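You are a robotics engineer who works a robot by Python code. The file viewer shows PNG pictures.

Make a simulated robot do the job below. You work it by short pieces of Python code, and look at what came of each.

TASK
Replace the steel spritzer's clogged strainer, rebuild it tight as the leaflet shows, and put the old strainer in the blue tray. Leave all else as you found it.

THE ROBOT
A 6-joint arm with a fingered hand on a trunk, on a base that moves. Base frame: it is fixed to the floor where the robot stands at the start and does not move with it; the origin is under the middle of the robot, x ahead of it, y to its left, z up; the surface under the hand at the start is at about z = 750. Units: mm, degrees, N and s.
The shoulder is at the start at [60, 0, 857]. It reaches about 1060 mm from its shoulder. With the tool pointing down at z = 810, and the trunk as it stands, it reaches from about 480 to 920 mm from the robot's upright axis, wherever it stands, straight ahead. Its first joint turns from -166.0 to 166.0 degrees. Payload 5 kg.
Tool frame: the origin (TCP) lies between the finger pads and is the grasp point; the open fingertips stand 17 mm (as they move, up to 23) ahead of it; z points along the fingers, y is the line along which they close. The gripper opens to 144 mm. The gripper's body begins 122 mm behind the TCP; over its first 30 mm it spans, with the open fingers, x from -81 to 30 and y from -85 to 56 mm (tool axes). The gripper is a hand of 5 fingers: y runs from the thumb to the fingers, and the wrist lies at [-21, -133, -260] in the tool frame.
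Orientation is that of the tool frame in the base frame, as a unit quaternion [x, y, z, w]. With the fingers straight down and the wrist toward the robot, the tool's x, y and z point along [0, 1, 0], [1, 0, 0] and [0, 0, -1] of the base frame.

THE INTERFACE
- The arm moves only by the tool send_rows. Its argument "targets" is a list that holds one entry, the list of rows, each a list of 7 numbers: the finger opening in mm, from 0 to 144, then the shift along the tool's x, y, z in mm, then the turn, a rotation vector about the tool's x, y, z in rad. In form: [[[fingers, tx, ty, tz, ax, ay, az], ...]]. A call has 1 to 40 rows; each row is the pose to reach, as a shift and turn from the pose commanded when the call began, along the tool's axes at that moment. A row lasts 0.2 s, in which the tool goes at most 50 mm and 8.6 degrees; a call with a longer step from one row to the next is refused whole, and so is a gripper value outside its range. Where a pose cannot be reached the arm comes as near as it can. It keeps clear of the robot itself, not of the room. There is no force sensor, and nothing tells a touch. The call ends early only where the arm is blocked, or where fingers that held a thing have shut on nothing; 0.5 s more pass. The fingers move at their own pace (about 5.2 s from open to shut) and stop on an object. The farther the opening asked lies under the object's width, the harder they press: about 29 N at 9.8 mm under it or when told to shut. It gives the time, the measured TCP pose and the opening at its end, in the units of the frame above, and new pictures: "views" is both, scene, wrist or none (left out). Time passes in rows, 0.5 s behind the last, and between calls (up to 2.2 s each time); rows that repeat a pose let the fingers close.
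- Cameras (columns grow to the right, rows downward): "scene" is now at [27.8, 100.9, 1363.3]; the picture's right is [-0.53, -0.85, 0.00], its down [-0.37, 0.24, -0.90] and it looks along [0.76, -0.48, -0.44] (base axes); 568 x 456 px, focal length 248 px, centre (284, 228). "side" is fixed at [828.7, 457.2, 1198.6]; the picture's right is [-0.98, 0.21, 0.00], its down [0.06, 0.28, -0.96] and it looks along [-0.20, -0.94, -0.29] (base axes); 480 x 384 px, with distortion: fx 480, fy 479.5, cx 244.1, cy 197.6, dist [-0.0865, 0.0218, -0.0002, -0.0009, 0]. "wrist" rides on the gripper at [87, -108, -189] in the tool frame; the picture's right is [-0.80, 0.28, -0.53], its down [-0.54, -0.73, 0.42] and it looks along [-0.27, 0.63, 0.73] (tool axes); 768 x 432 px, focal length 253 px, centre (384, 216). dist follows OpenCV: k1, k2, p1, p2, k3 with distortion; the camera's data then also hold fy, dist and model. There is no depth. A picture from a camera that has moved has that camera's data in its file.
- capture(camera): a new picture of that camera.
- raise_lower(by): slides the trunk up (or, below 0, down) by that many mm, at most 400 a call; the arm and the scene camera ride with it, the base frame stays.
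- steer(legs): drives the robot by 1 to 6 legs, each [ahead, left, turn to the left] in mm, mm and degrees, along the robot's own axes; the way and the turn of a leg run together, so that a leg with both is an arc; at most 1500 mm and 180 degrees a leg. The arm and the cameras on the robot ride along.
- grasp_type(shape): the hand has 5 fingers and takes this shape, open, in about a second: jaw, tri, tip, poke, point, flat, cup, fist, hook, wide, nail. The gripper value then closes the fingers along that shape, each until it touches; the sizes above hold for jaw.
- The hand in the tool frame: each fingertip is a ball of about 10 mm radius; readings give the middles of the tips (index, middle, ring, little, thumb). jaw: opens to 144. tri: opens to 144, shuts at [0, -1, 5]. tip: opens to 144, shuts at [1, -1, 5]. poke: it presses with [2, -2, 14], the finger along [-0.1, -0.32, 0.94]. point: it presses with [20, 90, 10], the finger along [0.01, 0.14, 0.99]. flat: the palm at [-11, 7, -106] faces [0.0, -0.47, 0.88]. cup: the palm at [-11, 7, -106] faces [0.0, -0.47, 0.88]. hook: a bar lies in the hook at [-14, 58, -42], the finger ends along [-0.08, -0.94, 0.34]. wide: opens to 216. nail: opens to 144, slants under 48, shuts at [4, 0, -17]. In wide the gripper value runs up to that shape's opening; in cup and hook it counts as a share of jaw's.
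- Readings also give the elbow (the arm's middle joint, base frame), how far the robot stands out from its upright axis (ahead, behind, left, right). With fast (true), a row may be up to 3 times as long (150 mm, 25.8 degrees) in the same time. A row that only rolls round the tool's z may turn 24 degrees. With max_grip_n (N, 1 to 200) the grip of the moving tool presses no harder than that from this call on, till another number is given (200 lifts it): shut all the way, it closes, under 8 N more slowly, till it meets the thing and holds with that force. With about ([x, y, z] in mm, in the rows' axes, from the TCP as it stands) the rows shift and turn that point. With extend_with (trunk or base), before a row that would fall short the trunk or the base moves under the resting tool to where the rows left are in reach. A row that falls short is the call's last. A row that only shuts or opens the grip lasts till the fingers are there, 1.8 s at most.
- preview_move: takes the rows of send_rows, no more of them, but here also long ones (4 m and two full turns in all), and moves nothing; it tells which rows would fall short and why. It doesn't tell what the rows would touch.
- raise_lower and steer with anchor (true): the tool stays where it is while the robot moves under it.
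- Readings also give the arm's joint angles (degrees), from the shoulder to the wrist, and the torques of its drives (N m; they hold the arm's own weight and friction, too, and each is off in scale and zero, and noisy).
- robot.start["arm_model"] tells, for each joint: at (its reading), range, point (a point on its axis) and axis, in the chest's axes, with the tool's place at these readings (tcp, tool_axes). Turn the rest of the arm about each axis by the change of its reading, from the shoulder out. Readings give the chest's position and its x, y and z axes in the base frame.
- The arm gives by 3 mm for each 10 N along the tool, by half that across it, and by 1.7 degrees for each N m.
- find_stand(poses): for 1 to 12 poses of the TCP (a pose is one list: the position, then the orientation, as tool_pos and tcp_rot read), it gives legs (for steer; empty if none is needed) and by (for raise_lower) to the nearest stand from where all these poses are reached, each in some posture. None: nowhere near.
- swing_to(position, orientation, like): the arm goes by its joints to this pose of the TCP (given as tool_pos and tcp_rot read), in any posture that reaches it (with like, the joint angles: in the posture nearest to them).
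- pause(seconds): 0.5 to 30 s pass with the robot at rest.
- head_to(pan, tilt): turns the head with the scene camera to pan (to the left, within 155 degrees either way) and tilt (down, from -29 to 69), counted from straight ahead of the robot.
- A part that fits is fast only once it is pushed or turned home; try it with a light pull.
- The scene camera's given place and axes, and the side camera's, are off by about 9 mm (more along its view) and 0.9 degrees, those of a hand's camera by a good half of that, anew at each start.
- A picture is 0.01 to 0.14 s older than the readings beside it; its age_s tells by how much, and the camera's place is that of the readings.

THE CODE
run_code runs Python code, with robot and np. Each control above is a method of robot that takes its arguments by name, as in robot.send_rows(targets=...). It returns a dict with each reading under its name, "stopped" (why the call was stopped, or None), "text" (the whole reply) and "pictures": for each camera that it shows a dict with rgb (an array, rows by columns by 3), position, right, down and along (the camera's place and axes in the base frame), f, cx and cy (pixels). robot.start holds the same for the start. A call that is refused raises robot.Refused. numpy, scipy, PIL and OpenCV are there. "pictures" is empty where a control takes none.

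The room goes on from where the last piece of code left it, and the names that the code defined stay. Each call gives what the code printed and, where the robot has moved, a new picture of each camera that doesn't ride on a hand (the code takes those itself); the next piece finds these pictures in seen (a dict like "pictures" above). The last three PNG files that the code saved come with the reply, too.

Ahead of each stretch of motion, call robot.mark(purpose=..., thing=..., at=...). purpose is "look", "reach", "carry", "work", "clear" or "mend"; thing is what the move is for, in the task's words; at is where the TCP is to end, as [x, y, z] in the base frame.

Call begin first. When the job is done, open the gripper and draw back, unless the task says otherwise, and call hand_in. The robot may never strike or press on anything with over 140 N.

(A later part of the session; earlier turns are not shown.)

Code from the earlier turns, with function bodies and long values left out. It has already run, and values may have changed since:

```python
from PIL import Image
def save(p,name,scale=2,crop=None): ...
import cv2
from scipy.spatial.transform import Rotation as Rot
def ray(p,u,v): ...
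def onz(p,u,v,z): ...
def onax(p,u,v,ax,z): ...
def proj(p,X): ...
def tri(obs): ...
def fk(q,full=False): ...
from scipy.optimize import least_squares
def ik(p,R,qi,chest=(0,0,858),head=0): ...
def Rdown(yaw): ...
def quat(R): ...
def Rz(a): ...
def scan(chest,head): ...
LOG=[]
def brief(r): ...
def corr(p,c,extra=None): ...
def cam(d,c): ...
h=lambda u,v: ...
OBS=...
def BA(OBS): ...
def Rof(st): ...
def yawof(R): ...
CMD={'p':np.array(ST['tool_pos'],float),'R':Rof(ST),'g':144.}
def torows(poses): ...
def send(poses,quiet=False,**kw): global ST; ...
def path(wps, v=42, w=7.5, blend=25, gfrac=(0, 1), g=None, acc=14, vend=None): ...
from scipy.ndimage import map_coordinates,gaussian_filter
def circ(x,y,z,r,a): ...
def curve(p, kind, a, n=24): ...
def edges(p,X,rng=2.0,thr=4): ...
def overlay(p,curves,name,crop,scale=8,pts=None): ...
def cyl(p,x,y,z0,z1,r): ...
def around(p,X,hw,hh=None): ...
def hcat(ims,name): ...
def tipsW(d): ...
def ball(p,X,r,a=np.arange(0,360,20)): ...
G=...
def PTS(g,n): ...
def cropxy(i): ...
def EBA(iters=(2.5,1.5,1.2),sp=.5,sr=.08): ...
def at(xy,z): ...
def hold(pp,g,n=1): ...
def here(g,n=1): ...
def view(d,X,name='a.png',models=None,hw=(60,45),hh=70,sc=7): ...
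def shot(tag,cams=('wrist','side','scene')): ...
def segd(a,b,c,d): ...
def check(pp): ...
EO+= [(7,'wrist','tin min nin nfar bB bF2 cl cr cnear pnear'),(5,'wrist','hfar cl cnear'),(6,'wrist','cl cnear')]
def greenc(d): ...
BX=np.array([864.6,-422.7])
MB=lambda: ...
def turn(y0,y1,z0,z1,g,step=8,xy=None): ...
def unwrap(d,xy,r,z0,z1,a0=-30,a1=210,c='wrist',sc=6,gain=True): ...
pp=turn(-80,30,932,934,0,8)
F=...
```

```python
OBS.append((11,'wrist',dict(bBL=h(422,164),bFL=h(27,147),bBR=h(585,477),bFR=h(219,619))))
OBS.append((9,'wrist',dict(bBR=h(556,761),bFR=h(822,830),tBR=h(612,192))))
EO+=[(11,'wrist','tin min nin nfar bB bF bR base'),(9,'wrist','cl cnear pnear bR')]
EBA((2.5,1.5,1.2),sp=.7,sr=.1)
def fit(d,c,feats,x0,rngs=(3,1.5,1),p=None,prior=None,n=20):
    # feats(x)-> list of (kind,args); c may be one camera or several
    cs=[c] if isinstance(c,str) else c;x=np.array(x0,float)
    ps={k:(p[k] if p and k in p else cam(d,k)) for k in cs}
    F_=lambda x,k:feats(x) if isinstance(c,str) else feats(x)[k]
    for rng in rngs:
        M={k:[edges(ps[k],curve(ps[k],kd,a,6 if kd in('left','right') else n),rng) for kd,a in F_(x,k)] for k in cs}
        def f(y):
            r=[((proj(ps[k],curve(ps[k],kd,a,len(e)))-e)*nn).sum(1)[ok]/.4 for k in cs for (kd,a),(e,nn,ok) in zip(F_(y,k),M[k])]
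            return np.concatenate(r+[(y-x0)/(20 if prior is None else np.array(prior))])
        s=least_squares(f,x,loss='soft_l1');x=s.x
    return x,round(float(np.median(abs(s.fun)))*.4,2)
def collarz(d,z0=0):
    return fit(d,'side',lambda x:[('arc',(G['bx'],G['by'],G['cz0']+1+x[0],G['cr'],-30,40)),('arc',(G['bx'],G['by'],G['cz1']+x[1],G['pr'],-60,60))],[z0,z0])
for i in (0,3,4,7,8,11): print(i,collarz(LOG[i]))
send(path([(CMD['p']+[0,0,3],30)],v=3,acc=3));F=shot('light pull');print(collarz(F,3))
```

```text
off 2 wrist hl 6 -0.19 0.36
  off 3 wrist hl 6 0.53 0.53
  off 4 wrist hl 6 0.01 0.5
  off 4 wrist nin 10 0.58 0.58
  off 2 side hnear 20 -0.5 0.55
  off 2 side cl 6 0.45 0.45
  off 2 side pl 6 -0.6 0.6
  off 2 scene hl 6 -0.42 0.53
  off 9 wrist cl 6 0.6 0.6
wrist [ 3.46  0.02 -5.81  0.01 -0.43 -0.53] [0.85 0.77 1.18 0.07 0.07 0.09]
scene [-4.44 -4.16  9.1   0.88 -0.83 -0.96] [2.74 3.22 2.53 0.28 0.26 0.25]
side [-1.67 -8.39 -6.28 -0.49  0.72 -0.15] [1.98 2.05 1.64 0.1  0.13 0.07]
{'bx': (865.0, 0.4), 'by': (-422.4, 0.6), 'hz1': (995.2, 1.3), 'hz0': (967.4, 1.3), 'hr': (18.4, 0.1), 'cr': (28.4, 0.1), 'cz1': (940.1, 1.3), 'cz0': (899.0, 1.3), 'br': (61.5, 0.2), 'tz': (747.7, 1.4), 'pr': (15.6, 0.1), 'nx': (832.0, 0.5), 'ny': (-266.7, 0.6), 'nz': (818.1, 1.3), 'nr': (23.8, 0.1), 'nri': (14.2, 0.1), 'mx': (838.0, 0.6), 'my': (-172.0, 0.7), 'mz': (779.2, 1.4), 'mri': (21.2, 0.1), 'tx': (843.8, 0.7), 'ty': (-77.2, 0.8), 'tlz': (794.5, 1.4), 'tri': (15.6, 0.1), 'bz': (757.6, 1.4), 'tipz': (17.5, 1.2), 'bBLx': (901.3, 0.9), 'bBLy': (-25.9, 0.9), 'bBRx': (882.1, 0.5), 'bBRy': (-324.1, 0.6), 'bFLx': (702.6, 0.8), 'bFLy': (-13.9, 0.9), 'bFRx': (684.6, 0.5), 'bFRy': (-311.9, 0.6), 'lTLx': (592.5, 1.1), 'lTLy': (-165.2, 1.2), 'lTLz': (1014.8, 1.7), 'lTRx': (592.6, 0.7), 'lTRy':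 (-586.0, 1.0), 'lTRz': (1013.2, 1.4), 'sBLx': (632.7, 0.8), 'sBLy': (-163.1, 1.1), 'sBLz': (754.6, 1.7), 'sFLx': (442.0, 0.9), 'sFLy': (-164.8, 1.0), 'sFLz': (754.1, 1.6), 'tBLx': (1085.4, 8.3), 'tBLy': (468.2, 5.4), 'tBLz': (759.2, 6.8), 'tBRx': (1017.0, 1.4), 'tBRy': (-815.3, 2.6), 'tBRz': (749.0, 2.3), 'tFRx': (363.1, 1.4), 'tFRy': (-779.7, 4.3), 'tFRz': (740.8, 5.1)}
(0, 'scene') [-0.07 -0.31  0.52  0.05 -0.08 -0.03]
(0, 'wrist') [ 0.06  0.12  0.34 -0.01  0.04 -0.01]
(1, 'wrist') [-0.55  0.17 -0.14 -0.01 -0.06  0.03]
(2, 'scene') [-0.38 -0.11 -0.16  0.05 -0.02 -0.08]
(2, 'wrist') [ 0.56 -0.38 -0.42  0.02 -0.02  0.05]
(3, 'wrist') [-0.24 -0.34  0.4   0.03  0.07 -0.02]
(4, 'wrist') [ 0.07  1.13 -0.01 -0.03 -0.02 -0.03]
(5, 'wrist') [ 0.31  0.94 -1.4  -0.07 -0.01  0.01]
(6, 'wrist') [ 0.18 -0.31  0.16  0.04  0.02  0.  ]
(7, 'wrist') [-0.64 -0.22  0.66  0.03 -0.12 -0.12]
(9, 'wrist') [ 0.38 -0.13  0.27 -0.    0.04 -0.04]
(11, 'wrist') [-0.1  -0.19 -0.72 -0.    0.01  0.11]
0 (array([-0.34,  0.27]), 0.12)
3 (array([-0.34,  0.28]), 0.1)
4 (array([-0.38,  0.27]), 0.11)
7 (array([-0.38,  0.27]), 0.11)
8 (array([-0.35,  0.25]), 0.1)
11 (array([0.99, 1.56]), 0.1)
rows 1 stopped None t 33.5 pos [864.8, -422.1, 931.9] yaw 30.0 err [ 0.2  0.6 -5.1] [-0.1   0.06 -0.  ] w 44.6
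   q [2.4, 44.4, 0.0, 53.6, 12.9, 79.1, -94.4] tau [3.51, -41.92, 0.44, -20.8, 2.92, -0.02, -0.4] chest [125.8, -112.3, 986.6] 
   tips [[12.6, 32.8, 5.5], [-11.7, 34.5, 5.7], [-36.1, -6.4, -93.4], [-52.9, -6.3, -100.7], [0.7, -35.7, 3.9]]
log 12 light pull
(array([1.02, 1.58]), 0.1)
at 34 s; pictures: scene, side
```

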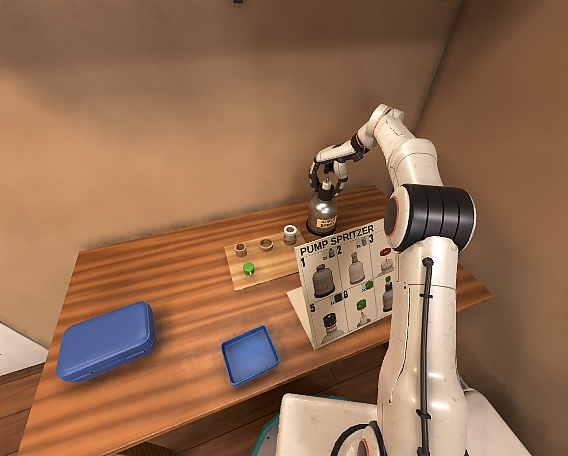

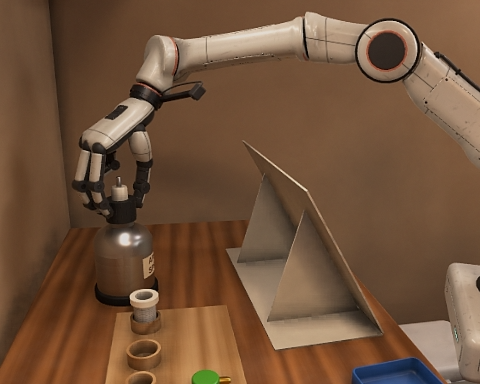

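```python
BX=np.array([864.9,-422.6])
robot.mark(purpose='work',thing='black collar of the spritzer',at=[865,-423,937])
pp=hold([(at(BX,933.3),Rdown(30),70)],70)+turn(30,-100,933.3,933.3,70,15)
pp=hold(pp,0)+turn(-100,30,933.3,937.6,0,8.2)
send(pp);F=shot('collar 260');print(collarz(F,3))
view(F,at(BX,925),models=MB(),hw=(70,45))
```

```text
rows 28 stopped None t 41.0 pos [864.8, -420.9, 935.2] yaw 29.8 err [-0.1  1.7 -2.4] [-0.1   0.06 -0.16] w 45.3
   q [2.3, 44.2, 0.0, 53.6, 12.8, 79.0, -94.1] tau [3.74, -39.66, 0.18, -20.1, 2.51, -0.05, -0.29] chest [125.7, -112.4, 986.7] 
   tips [[13.3, 32.9, 5.9], [-12.1, 32.5, 6.3], [-36.1, -6.4, -93.4], [-53.1, -6.4, -101.4], [0.8, -36.0, 4.2]]
log 13 collar 260
(array([1.85, 2.83]), 0.1)
at 41 s; pictures: scene, side, a.png
```

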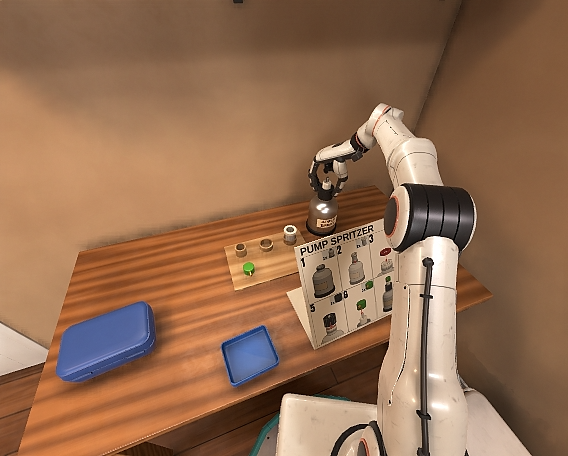

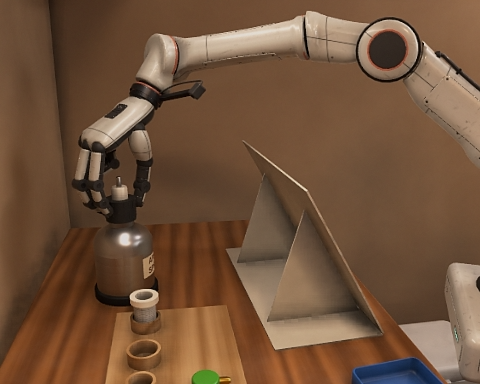

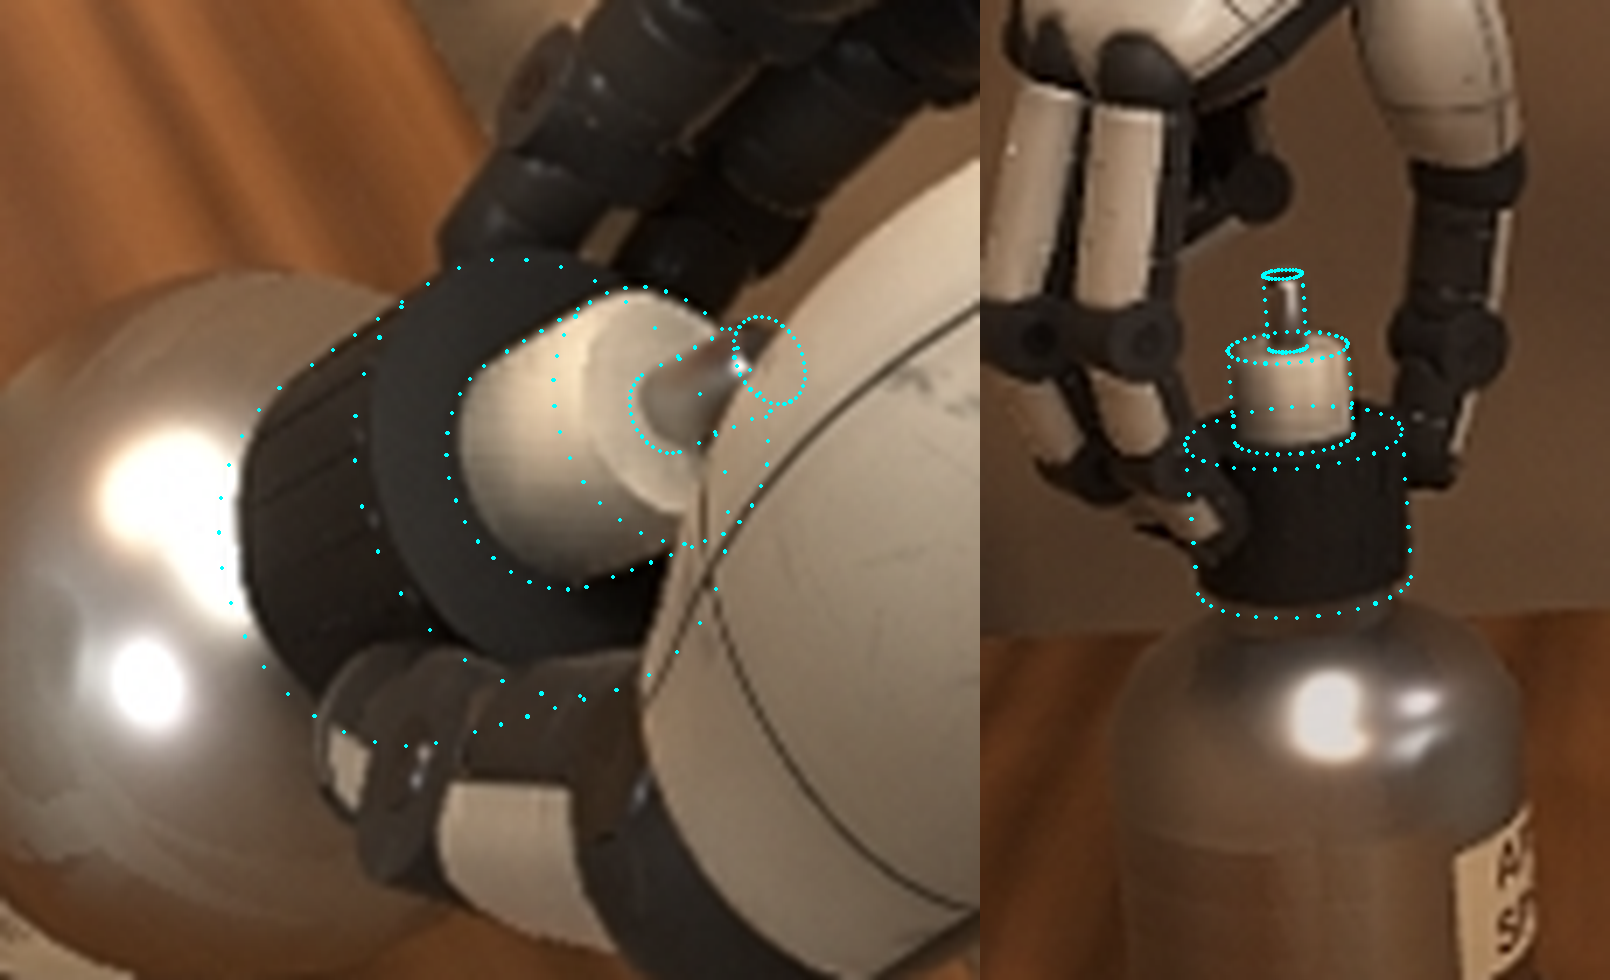

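```python
def unscrew(z):
    pp=hold([(at(BX,z),Rdown(30),70)],70)+turn(30,-100,z,z,70,15)
    return hold(pp,0)+turn(-100,30,z,z+4.3,0,8.2)
send(unscrew(934.6));F=shot('collar 390');print(collarz(F,5))
view(F,at(BX,925),models=MB(),hw=(70,45))
```

```text
rows 28 stopped None t 48.4 pos [864.6, -421.4, 935.7] yaw 30.3 err [-0.3  1.2 -3.2] [0.11 0.2  0.25] w 45.5
   q [2.4, 44.7, 0.0, 52.7, 12.6, 80.0, -94.6] tau [4.51, -40.03, 0.12, -20.89, 2.49, -0.53, -0.3] chest [125.5, -112.2, 986.7] 
   tips [[12.9, 31.9, 4.9], [-13.7, 32.6, 5.0], [-36.9, -6.8, -92.8], [-53.5, -8.1, -99.7], [0.8, -36.0, 4.2]]
log 14 collar 390
(array([3.38, 4.19]), 0.1)
at 48 s; pictures: scene, side, a.png
```

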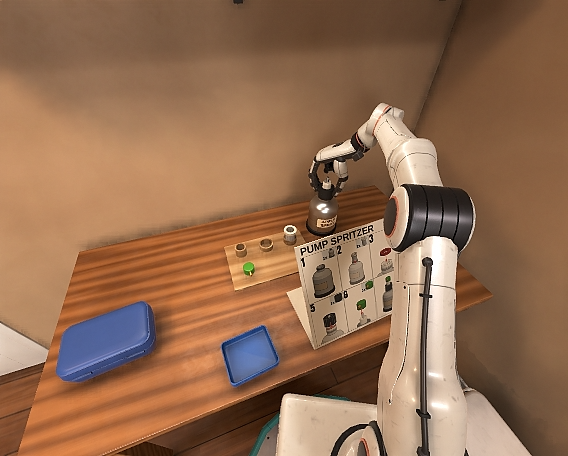

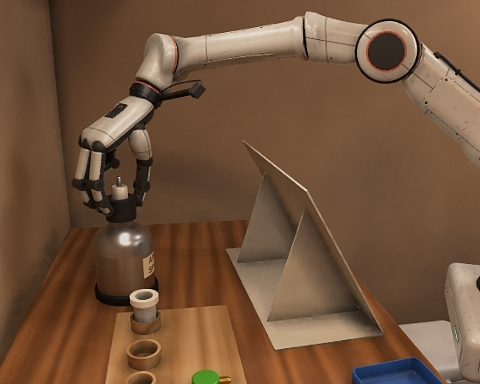

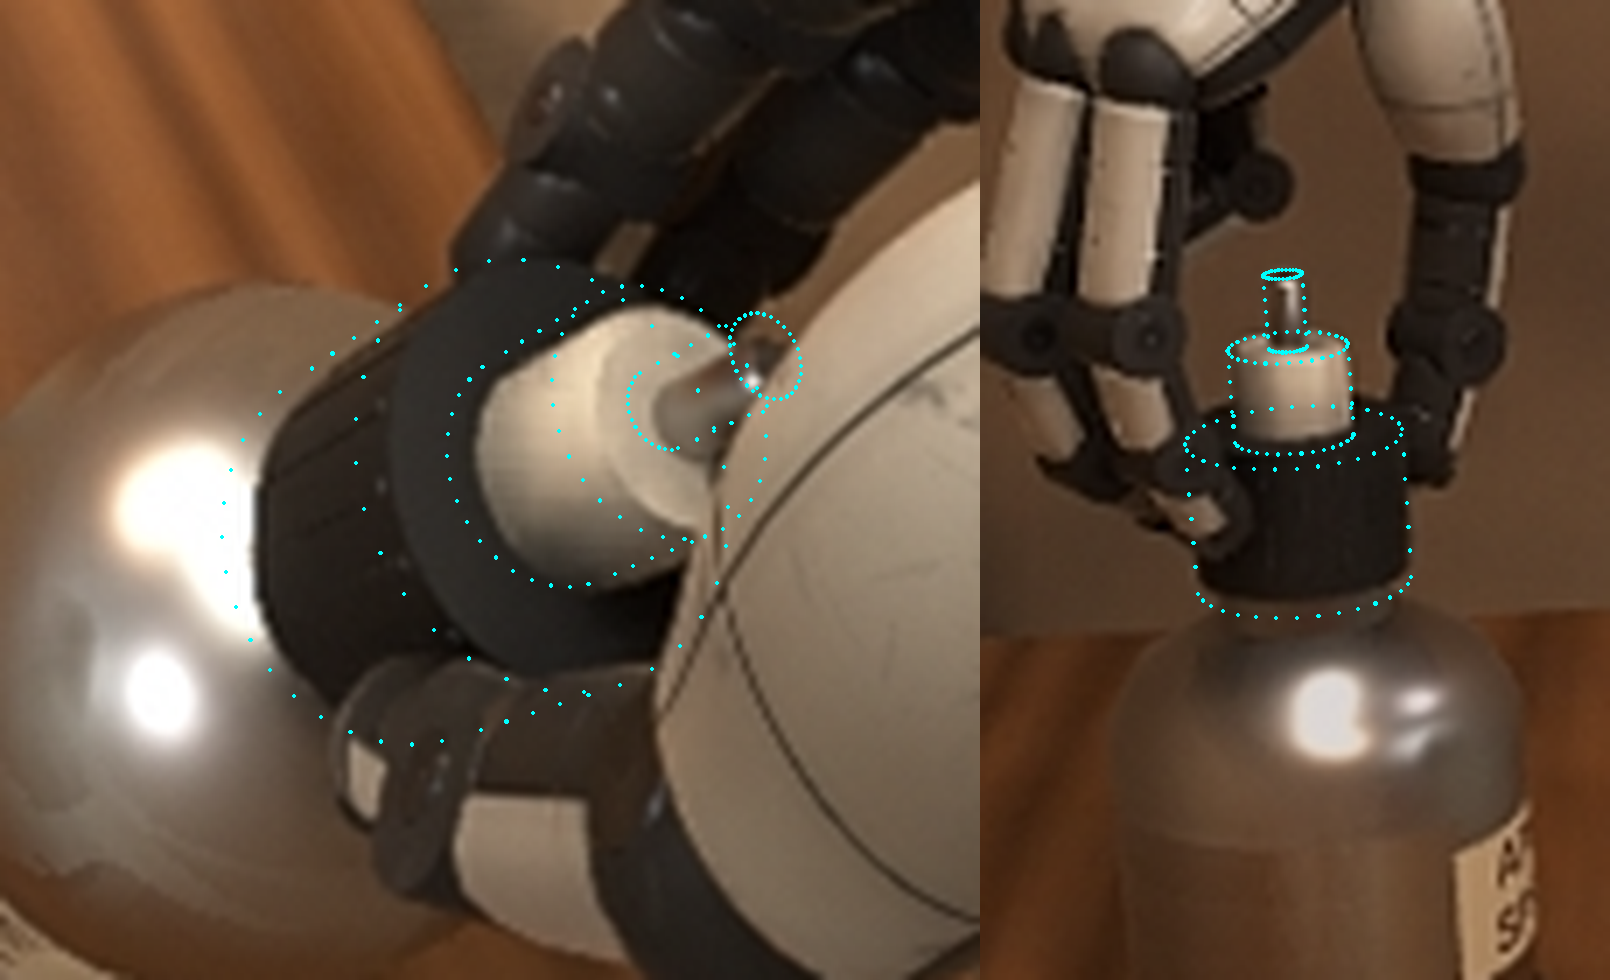

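```python
send(unscrew(935.9));F=shot('collar 520');print(collarz(F,6.5))
view(F,at(BX,925),models=MB(),hw=(70,45))
for d in LOG:
    st=d['st'];p=d['wrist'];R=Rof(st);M=np.stack([p['right'],p['down'],p['along']],1)
    print(d['tag'],R.T@(p['position']-st['tool_pos']),np.degrees(Rot.from_matrix(R.T@M).as_rotvec()))
```

```text
rows 28 stopped None t 55.7 pos [864.5, -420.7, 936.4] yaw 29.9 err [-0.4  1.9 -3.8] [ 0.06  0.1  -0.1 ] w 44.3
   q [2.3, 44.4, 0.0, 52.8, 12.3, 80.0, -94.1] tau [2.96, -39.94, -0.01, -19.39, 2.62, 0.28, -0.33] chest [125.8, -112.5, 986.7] 
   tips [[13.6, 30.3, 6.2], [-13.0, 32.4, 5.7], [-36.9, -6.8, -92.8], [-53.2, -7.7, -99.6], [1.2, -36.0, 3.4]]
log 15 collar 520
(array([4.09, 4.94]), 0.08)
start [  88.  -106.2 -188.1] [-35.03  45.86 142.25]
raised [  86.7 -106.3 -188.2] [-34.99  45.76 142.17]
stand [  87.06 -108.25 -186.7 ] [-34.99  45.8  142.18]
wayin [  87.13 -107.43 -188.7 ] [-34.94  45.87 142.26]
over head [  87.76 -106.49 -189.3 ] [-35.15  45.92 142.24]
head gripped [  87.06 -105.35 -187.6 ] [-34.92  45.88 142.3 ]
head pulled [  89.56 -106.86 -187.96] [-35.08  45.66 142.27]
head over board [  87.47 -106.41 -189.04] [-35.09  45.74 142.42]
head released [  88.13 -108.2  -187.64] [-34.84  45.77 142.36]
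round collar [  89.53 -106.84 -188.4 ] [-35.04  45.78 142.28]
collar 20 [  87.36 -107.39 -189.08] [-35.18  45.9  142.3 ]
collar 130 [  87.5  -107.53 -188.06] [-35.13  45.95 142.3 ]
light pull [  86.09 -107.78 -188.8 ] [-35.15  46.01 142.29]
collar 260 [  86.87 -106.25 -186.8 ] [-35.09  45.99 142.24]
collar 390 [  85.66 -108.   -187.19] [-35.28  46.11 142.07]
collar 520 [  86.49 -107.3  -189.64] [-35.12  45.8  142.14]
at 56 s; pictures: scene, side, a.png
```

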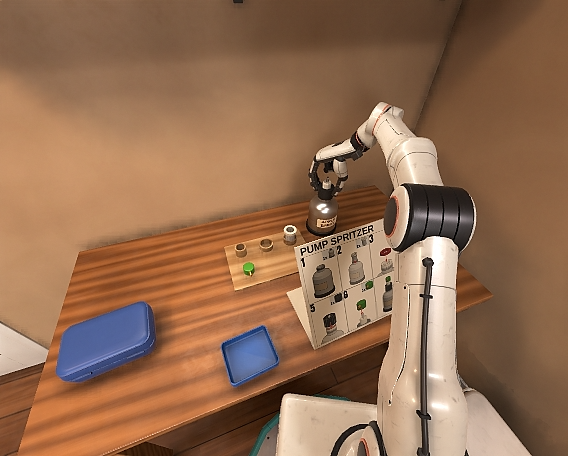

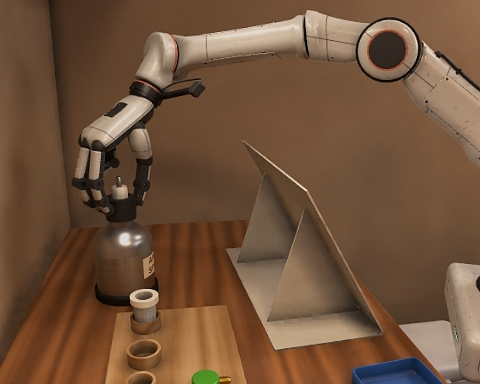

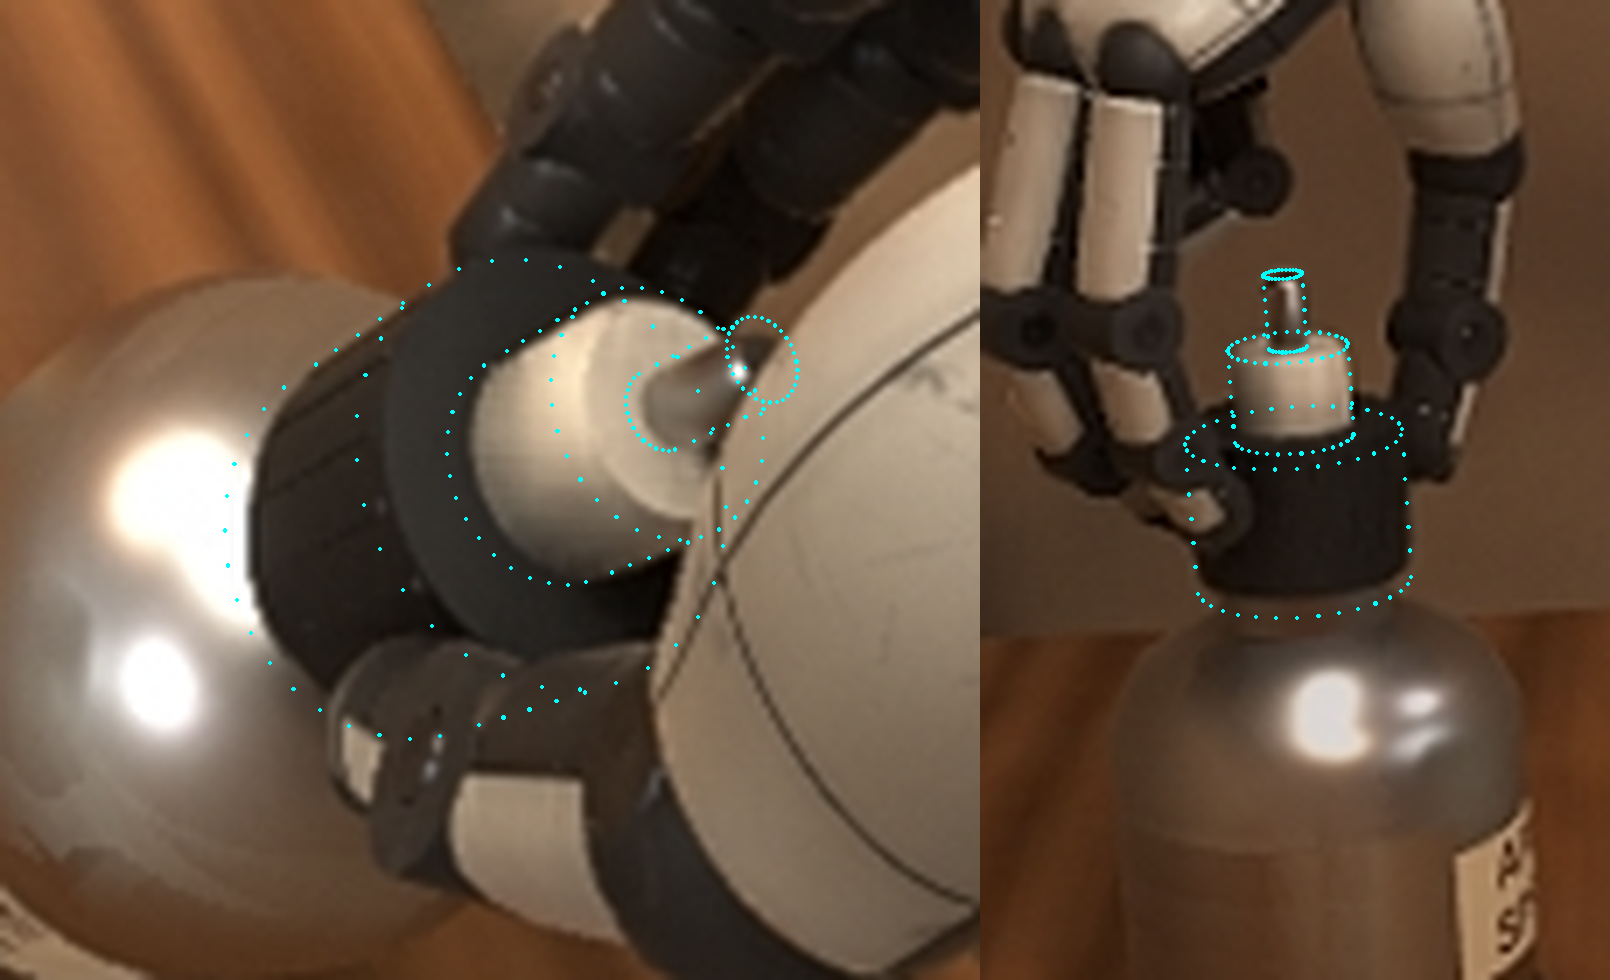

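```python
hcat([overlay(LOG[i]['side'],[],None,(100,170,145,235),10) for i in (11,13,14,15)],'a.png')
hcat([overlay(LOG[i]['wrist'],[],None,(325,225,425,325),6) for i in (13,14,15)],'b.png')
for i in (8,11,13,14,15):
    d=LOG[i]
    print(i,'collar x',fit(d,'side',lambda x:[('left',(x[0],G['by'],905,912,G['cr'])),('right',(x[1],G['by'],905,917,G['cr']))],[865,865]),
      'pump',fit(d,'side',lambda x:[('left',(x[0],G['by'],948,960,15.2)),('right',(x[0],G['by'],948,960,15.2)),('arc',(x[0],G['by'],x[1],14,110,145)),('arc',(x[0],G['by'],x[1],14,215,250))],[865,965]),
      'base',fit(d,'side',lambda x:[('arc',(x[0],G['by'],x[1],G['br'],-80,-5))],[865,749]))
```

```text
8 collar x (array([865.86, 864.72]), 0.05) pump (array([864.78, 964.53]), 0.1) base (array([864.92, 748.54]), 0.05)
11 collar x (array([866.55, 865.  ]), 0.03) pump (array([865.11, 964.71]), 0.07) base (array([864.98, 748.58]), 0.01)
13 collar x (array([866.  , 864.76]), 0.07) pump (array([865.09, 964.65]), 0.08) base (array([865.  , 748.57]), 0.04)
14 collar x (array([864.9, 864.9]), 0.08) pump (array([865.08, 965.21]), 0.17) base (array([864.83, 748.98]), 0.02)
15 collar x (array([864.88, 864.71]), 0.11) pump (array([864.59, 964.65]), 0.07) base (array([864.98, 748.66]), 0.01)
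at 56 s; pictures: a.png, b.png
```

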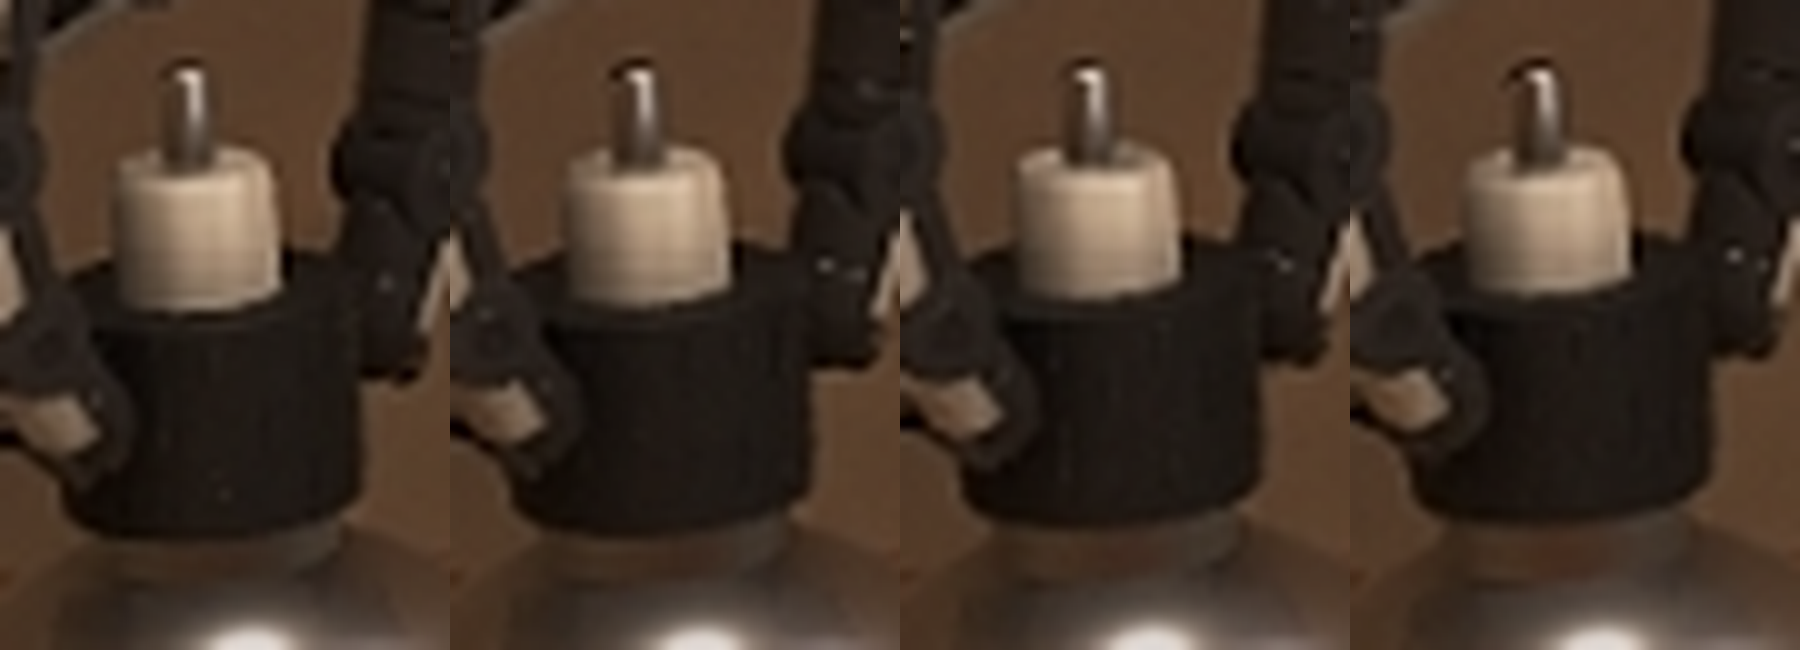

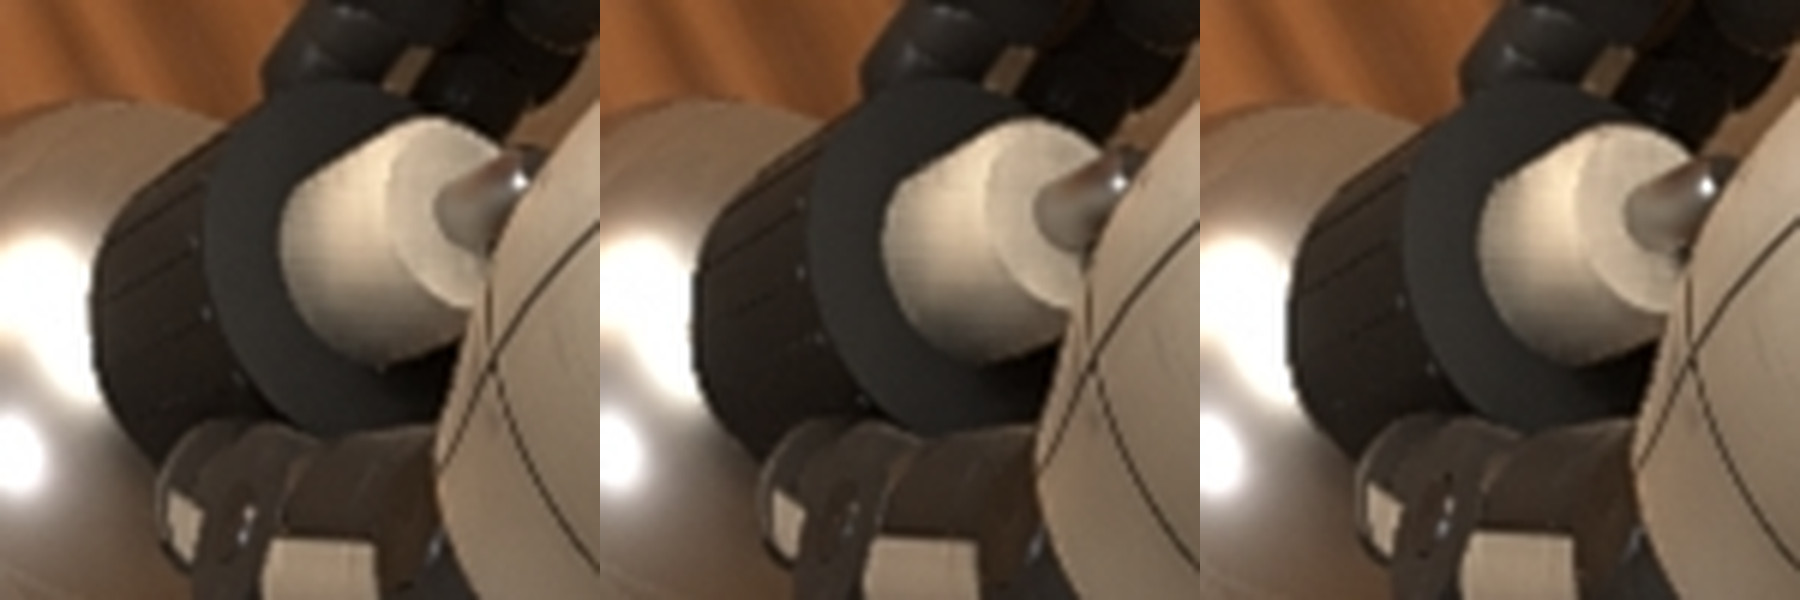

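```python
def collarrel(d,z0=0):
    c,_=collarz(d,z0);b,_=fit(d,'side',lambda x:[('arc',(x[0],G['by'],x[1],G['br'],-80,-5))],[865,749])
    return c-[-.36,.27]-(b[1]-748.55),b
z=937
pp=hold([(at(BX,z),Rdown(30),70)],70)+turn(30,-100,z,z,70,15)
send(hold(pp,0)+turn(-100,-50,z,z+3.5,0,8.4));F=shot('collar 570');print(collarrel(F,6.5))
view(F,at(BX,925),models=MB(),hw=(70,45))
```

```text
rows 18 stopped None t 61.1 pos [865.4, -421.9, 937.2] yaw -49.7 err [ 0.5  0.7 -3.3] [0.03 0.25 0.35] w 45.9
   q [-11.6, 30.3, 0.0, 75.5, -40.4, 52.3, 32.0] tau [3.83, -36.97, -0.09, -20.29, -1.9, -2.03, -0.25] chest [125.7, -112.0, 986.6] 
   tips [[12.2, 32.1, 5.0], [-12.8, 32.6, 5.1], [-34.8, -6.0, -92.3], [-53.2, -8.3, -99.8], [1.2, -36.0, 3.4]]
log 16 collar 570
(array([4.76, 4.76]), array([864.84, 748.75]))
at 61 s; pictures: scene, side, a.png
```

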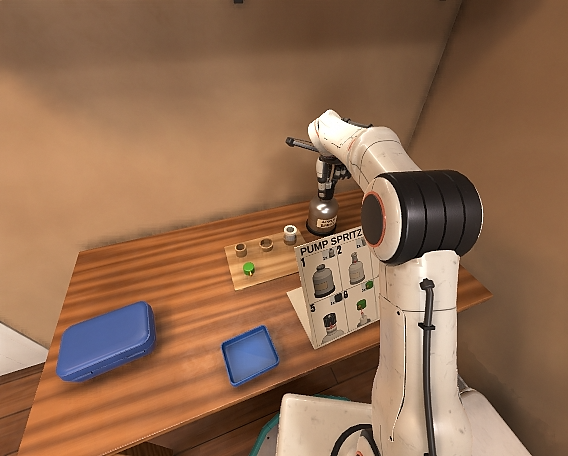

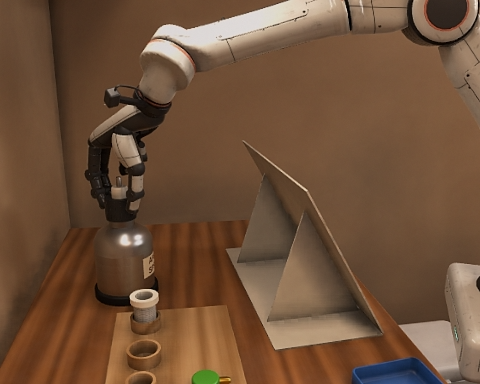

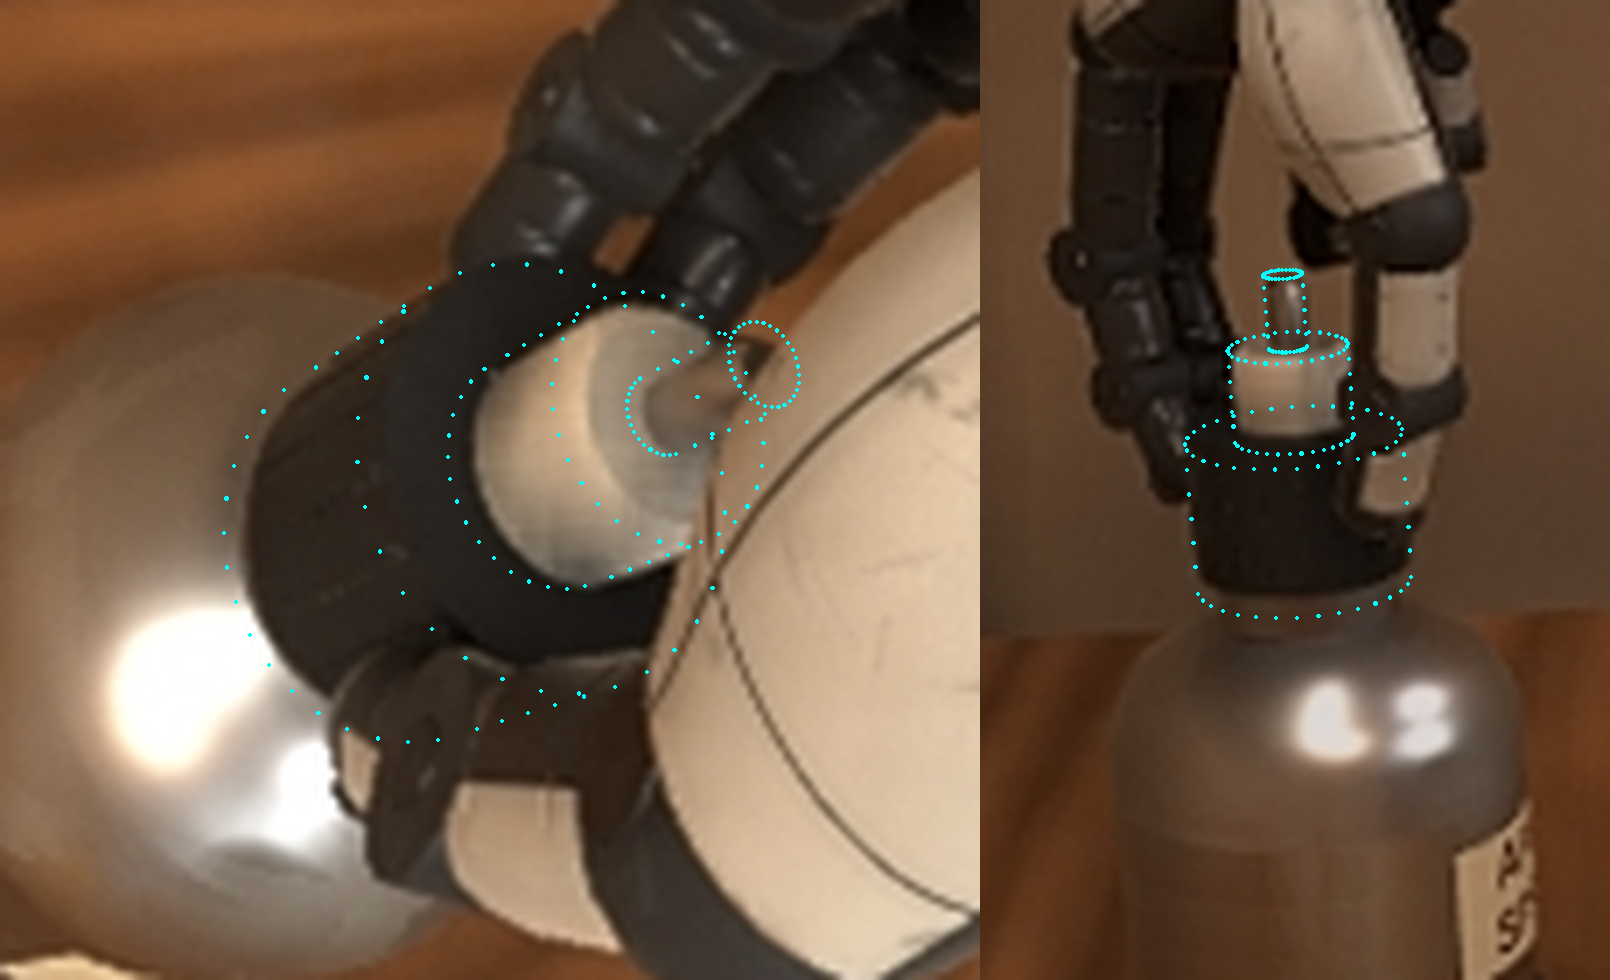

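```python
send(turn(-50,30,z+3.5,z+4.2,0,8.2));F=shot('collar 650');print(collarrel(F,7))
view(F,at(BX,925),models=MB(),hw=(70,45))
```

```text
rows 10 stopped None t 63.5 pos [863.9, -421.5, 937.9] yaw 30.1 err [-1.   1.1 -3.3] [ 0.2  -0.11  0.1 ] w 46.0
   q [2.4, 44.2, 0.0, 53.3, 12.6, 79.8, -94.4] tau [3.7, -39.54, -0.22, -20.72, 2.54, -0.59, -0.45] chest [125.5, -112.2, 986.7] 
   tips [[12.2, 32.1, 5.0], [-13.3, 33.6, 4.5], [-34.8, -6.0, -92.3], [-53.2, -8.3, -99.8], [-0.2, -36.0, 4.3]]
log 17 collar 650
(array([5.31, 5.38]), array([864.44, 748.99]))
at 63 s; pictures: scene, side, a.png
```

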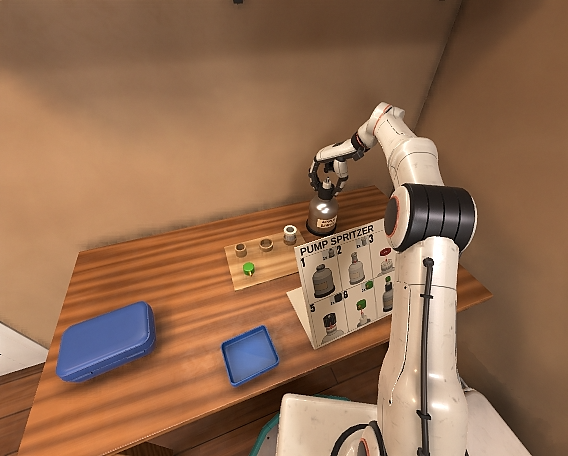

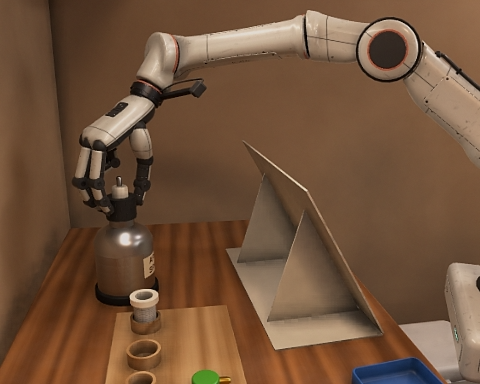

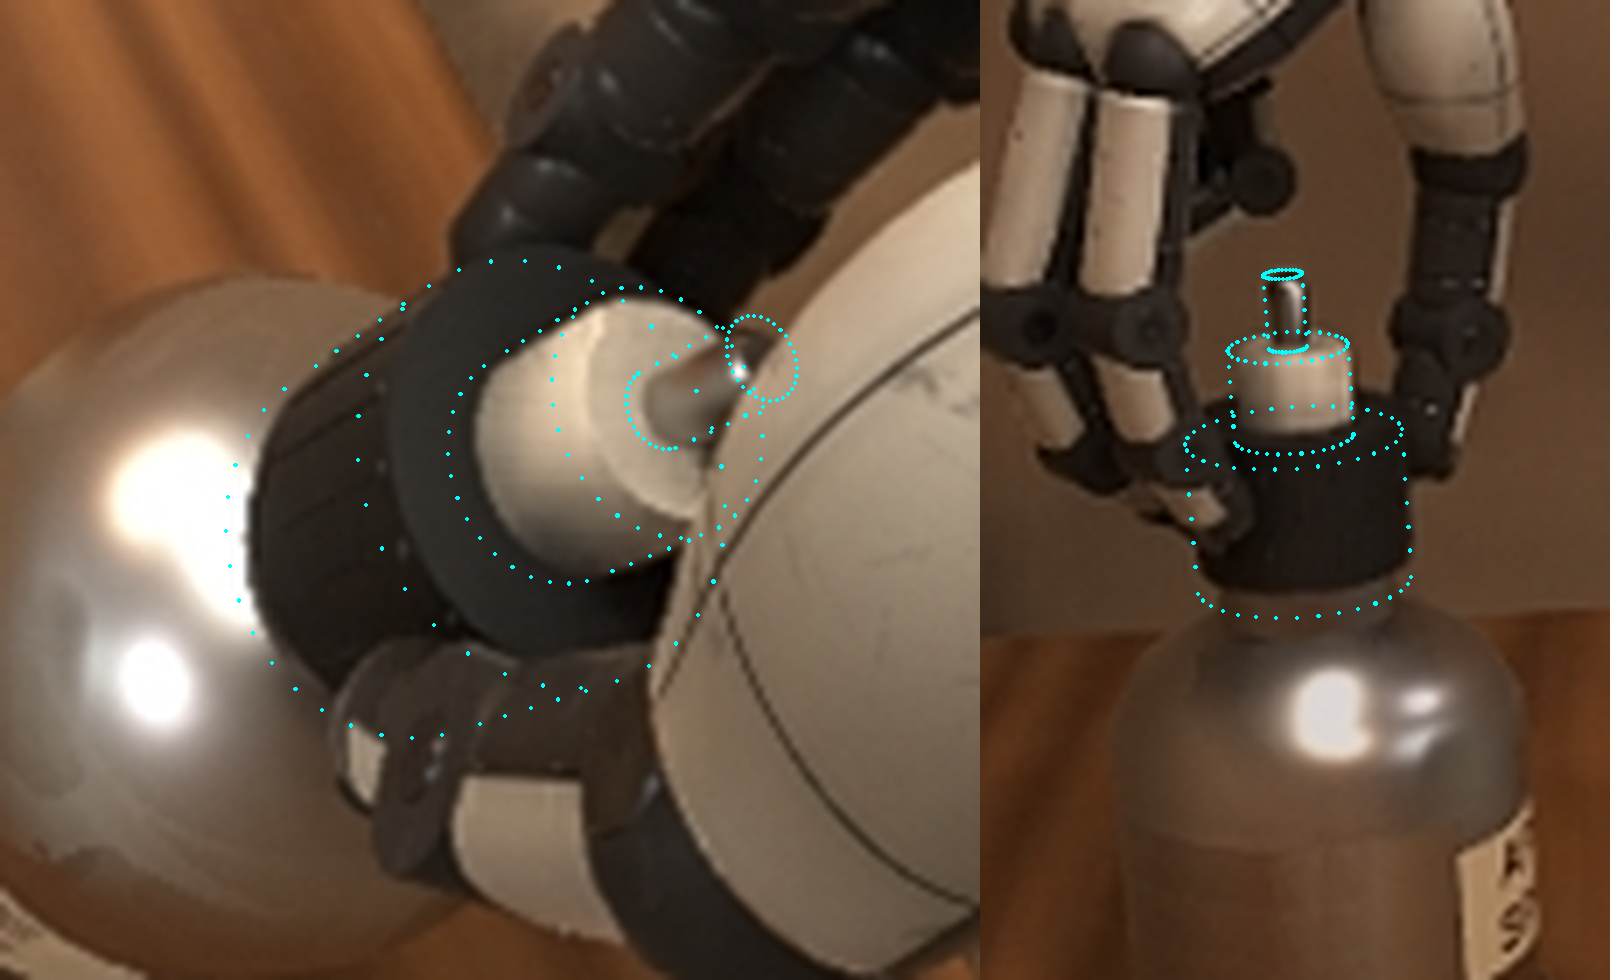

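```python
def labelaz(d):
    return fit(d,'side',lambda x:[('line',list(circ(G['bx'],G['by'],800,56,np.array([x[0]]))[0])+list(circ(G['bx'],G['by'],825,56,np.array([x[0]]))[0]))],[130.],rngs=(4,2,1))
z=938
pp=hold([(at(BX,z),Rdown(30),70)],70)+turn(30,-100,z,z,70,15)
send(hold(pp,0)+turn(-100,-10,z,z+4,0,8.4));F=shot('collar 740');print(collarrel(F,8))
view(F,at(BX,925),models=MB(),hw=(70,45))
print([labelaz(LOG[i])[0] for i in (0,9,11,15,16,17,18)])
```

```text
rows 23 stopped None t 70.0 pos [864.3, -421.3, 938.2] yaw -9.7 err [-0.6  1.3 -3.8] [0.03 0.32 0.34] w 45.9
   q [-3.0, 30.7, 0.0, 74.7, 3.6, 46.8, -38.2] tau [3.49, -36.91, 0.22, -21.44, 0.49, -2.99, -0.18] chest [125.4, -111.9, 986.7] 
   tips [[13.4, 32.3, 4.9], [-13.0, 33.3, 5.6], [-36.2, -6.1, -92.8], [-53.2, -8.1, -101.6], [1.3, -36.6, 4.3]]
log 18 collar 740
(array([5.78, 6.15]), array([864.3 , 748.93]))
[array([128.39]), array([128.44]), array([128.49]), array([128.93]), array([129.02]), array([130.13]), array([130.54])]
at 70 s; pictures: scene, side, a.png
```

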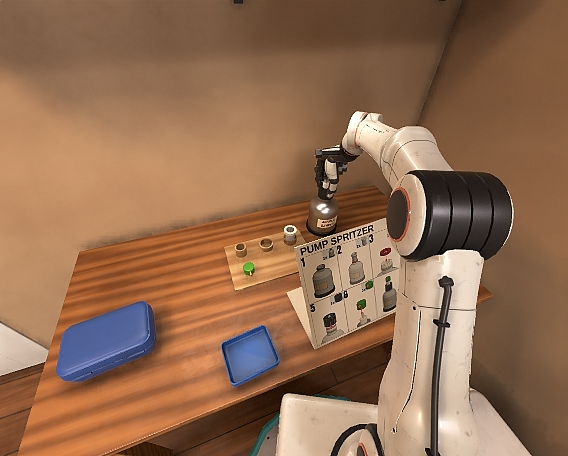

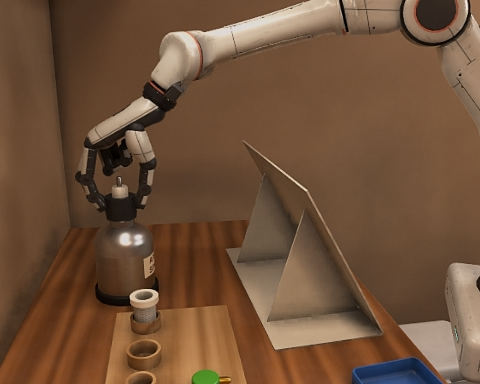

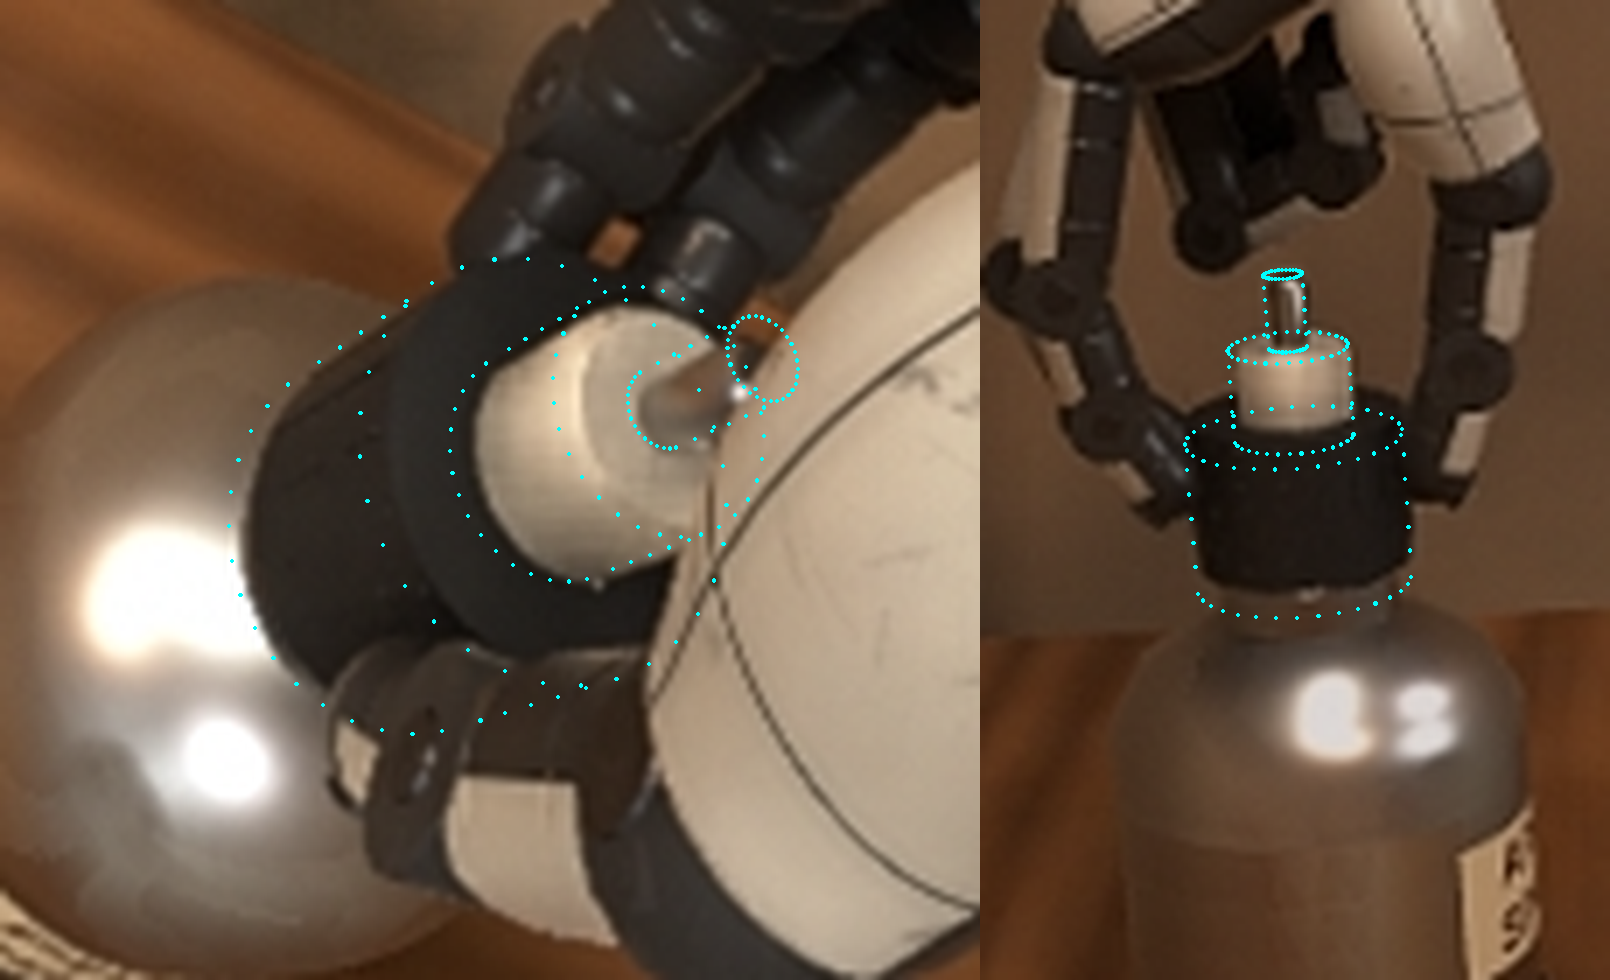

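```python
for i in (0,11,14,17,18):
    print(i,fit(LOG[i],'side',lambda x:[('far',(x[0],G['ny'],x[1],G['nr']))],[832,818]),collarrel(LOG[i],3)[1])
send(turn(-10,30,941,940.9,0,8.2));F=shot('collar 780');print(collarrel(F,7),labelaz(F))
view(F,at(BX,925),models=MB(),hw=(70,45))
```

```text
0 (array([831.91, 817.98]), 0.09) [864.98 748.56]
11 (array([831.94, 817.96]), 0.09) [864.98 748.58]
14 (array([831.97, 817.96]), 0.09) [864.83 748.98]
17 (array([832.03, 817.94]), 0.09) [864.44 748.99]
18 (array([831.97, 817.95]), 0.05) [864.3  748.93]
rows 5 stopped None t 71.5 pos [865.9, -421.9, 940.1] yaw 30.0 err [ 1.   0.7 -0.8] [ 0.06  0.1  -0.  ] w 45.9
   q [2.4, 44.6, 0.0, 52.3, 12.1, 80.5, -94.1] tau [2.56, -38.3, 0.58, -19.97, 2.85, -0.86, -0.41] chest [125.1, -112.2, 986.7] 
   tips [[13.4, 32.3, 4.9], [-13.0, 33.3, 5.6], [-36.2, -6.1, -92.8], [-53.2, -8.1, -101.6], [-0.1, -35.6, 4.6]]
log 19 collar 780
(array([6.38, 6.49]), array([863.79, 749.64])) (array([131.16]), 0.2)
at 71 s; pictures: scene, side, a.png
```

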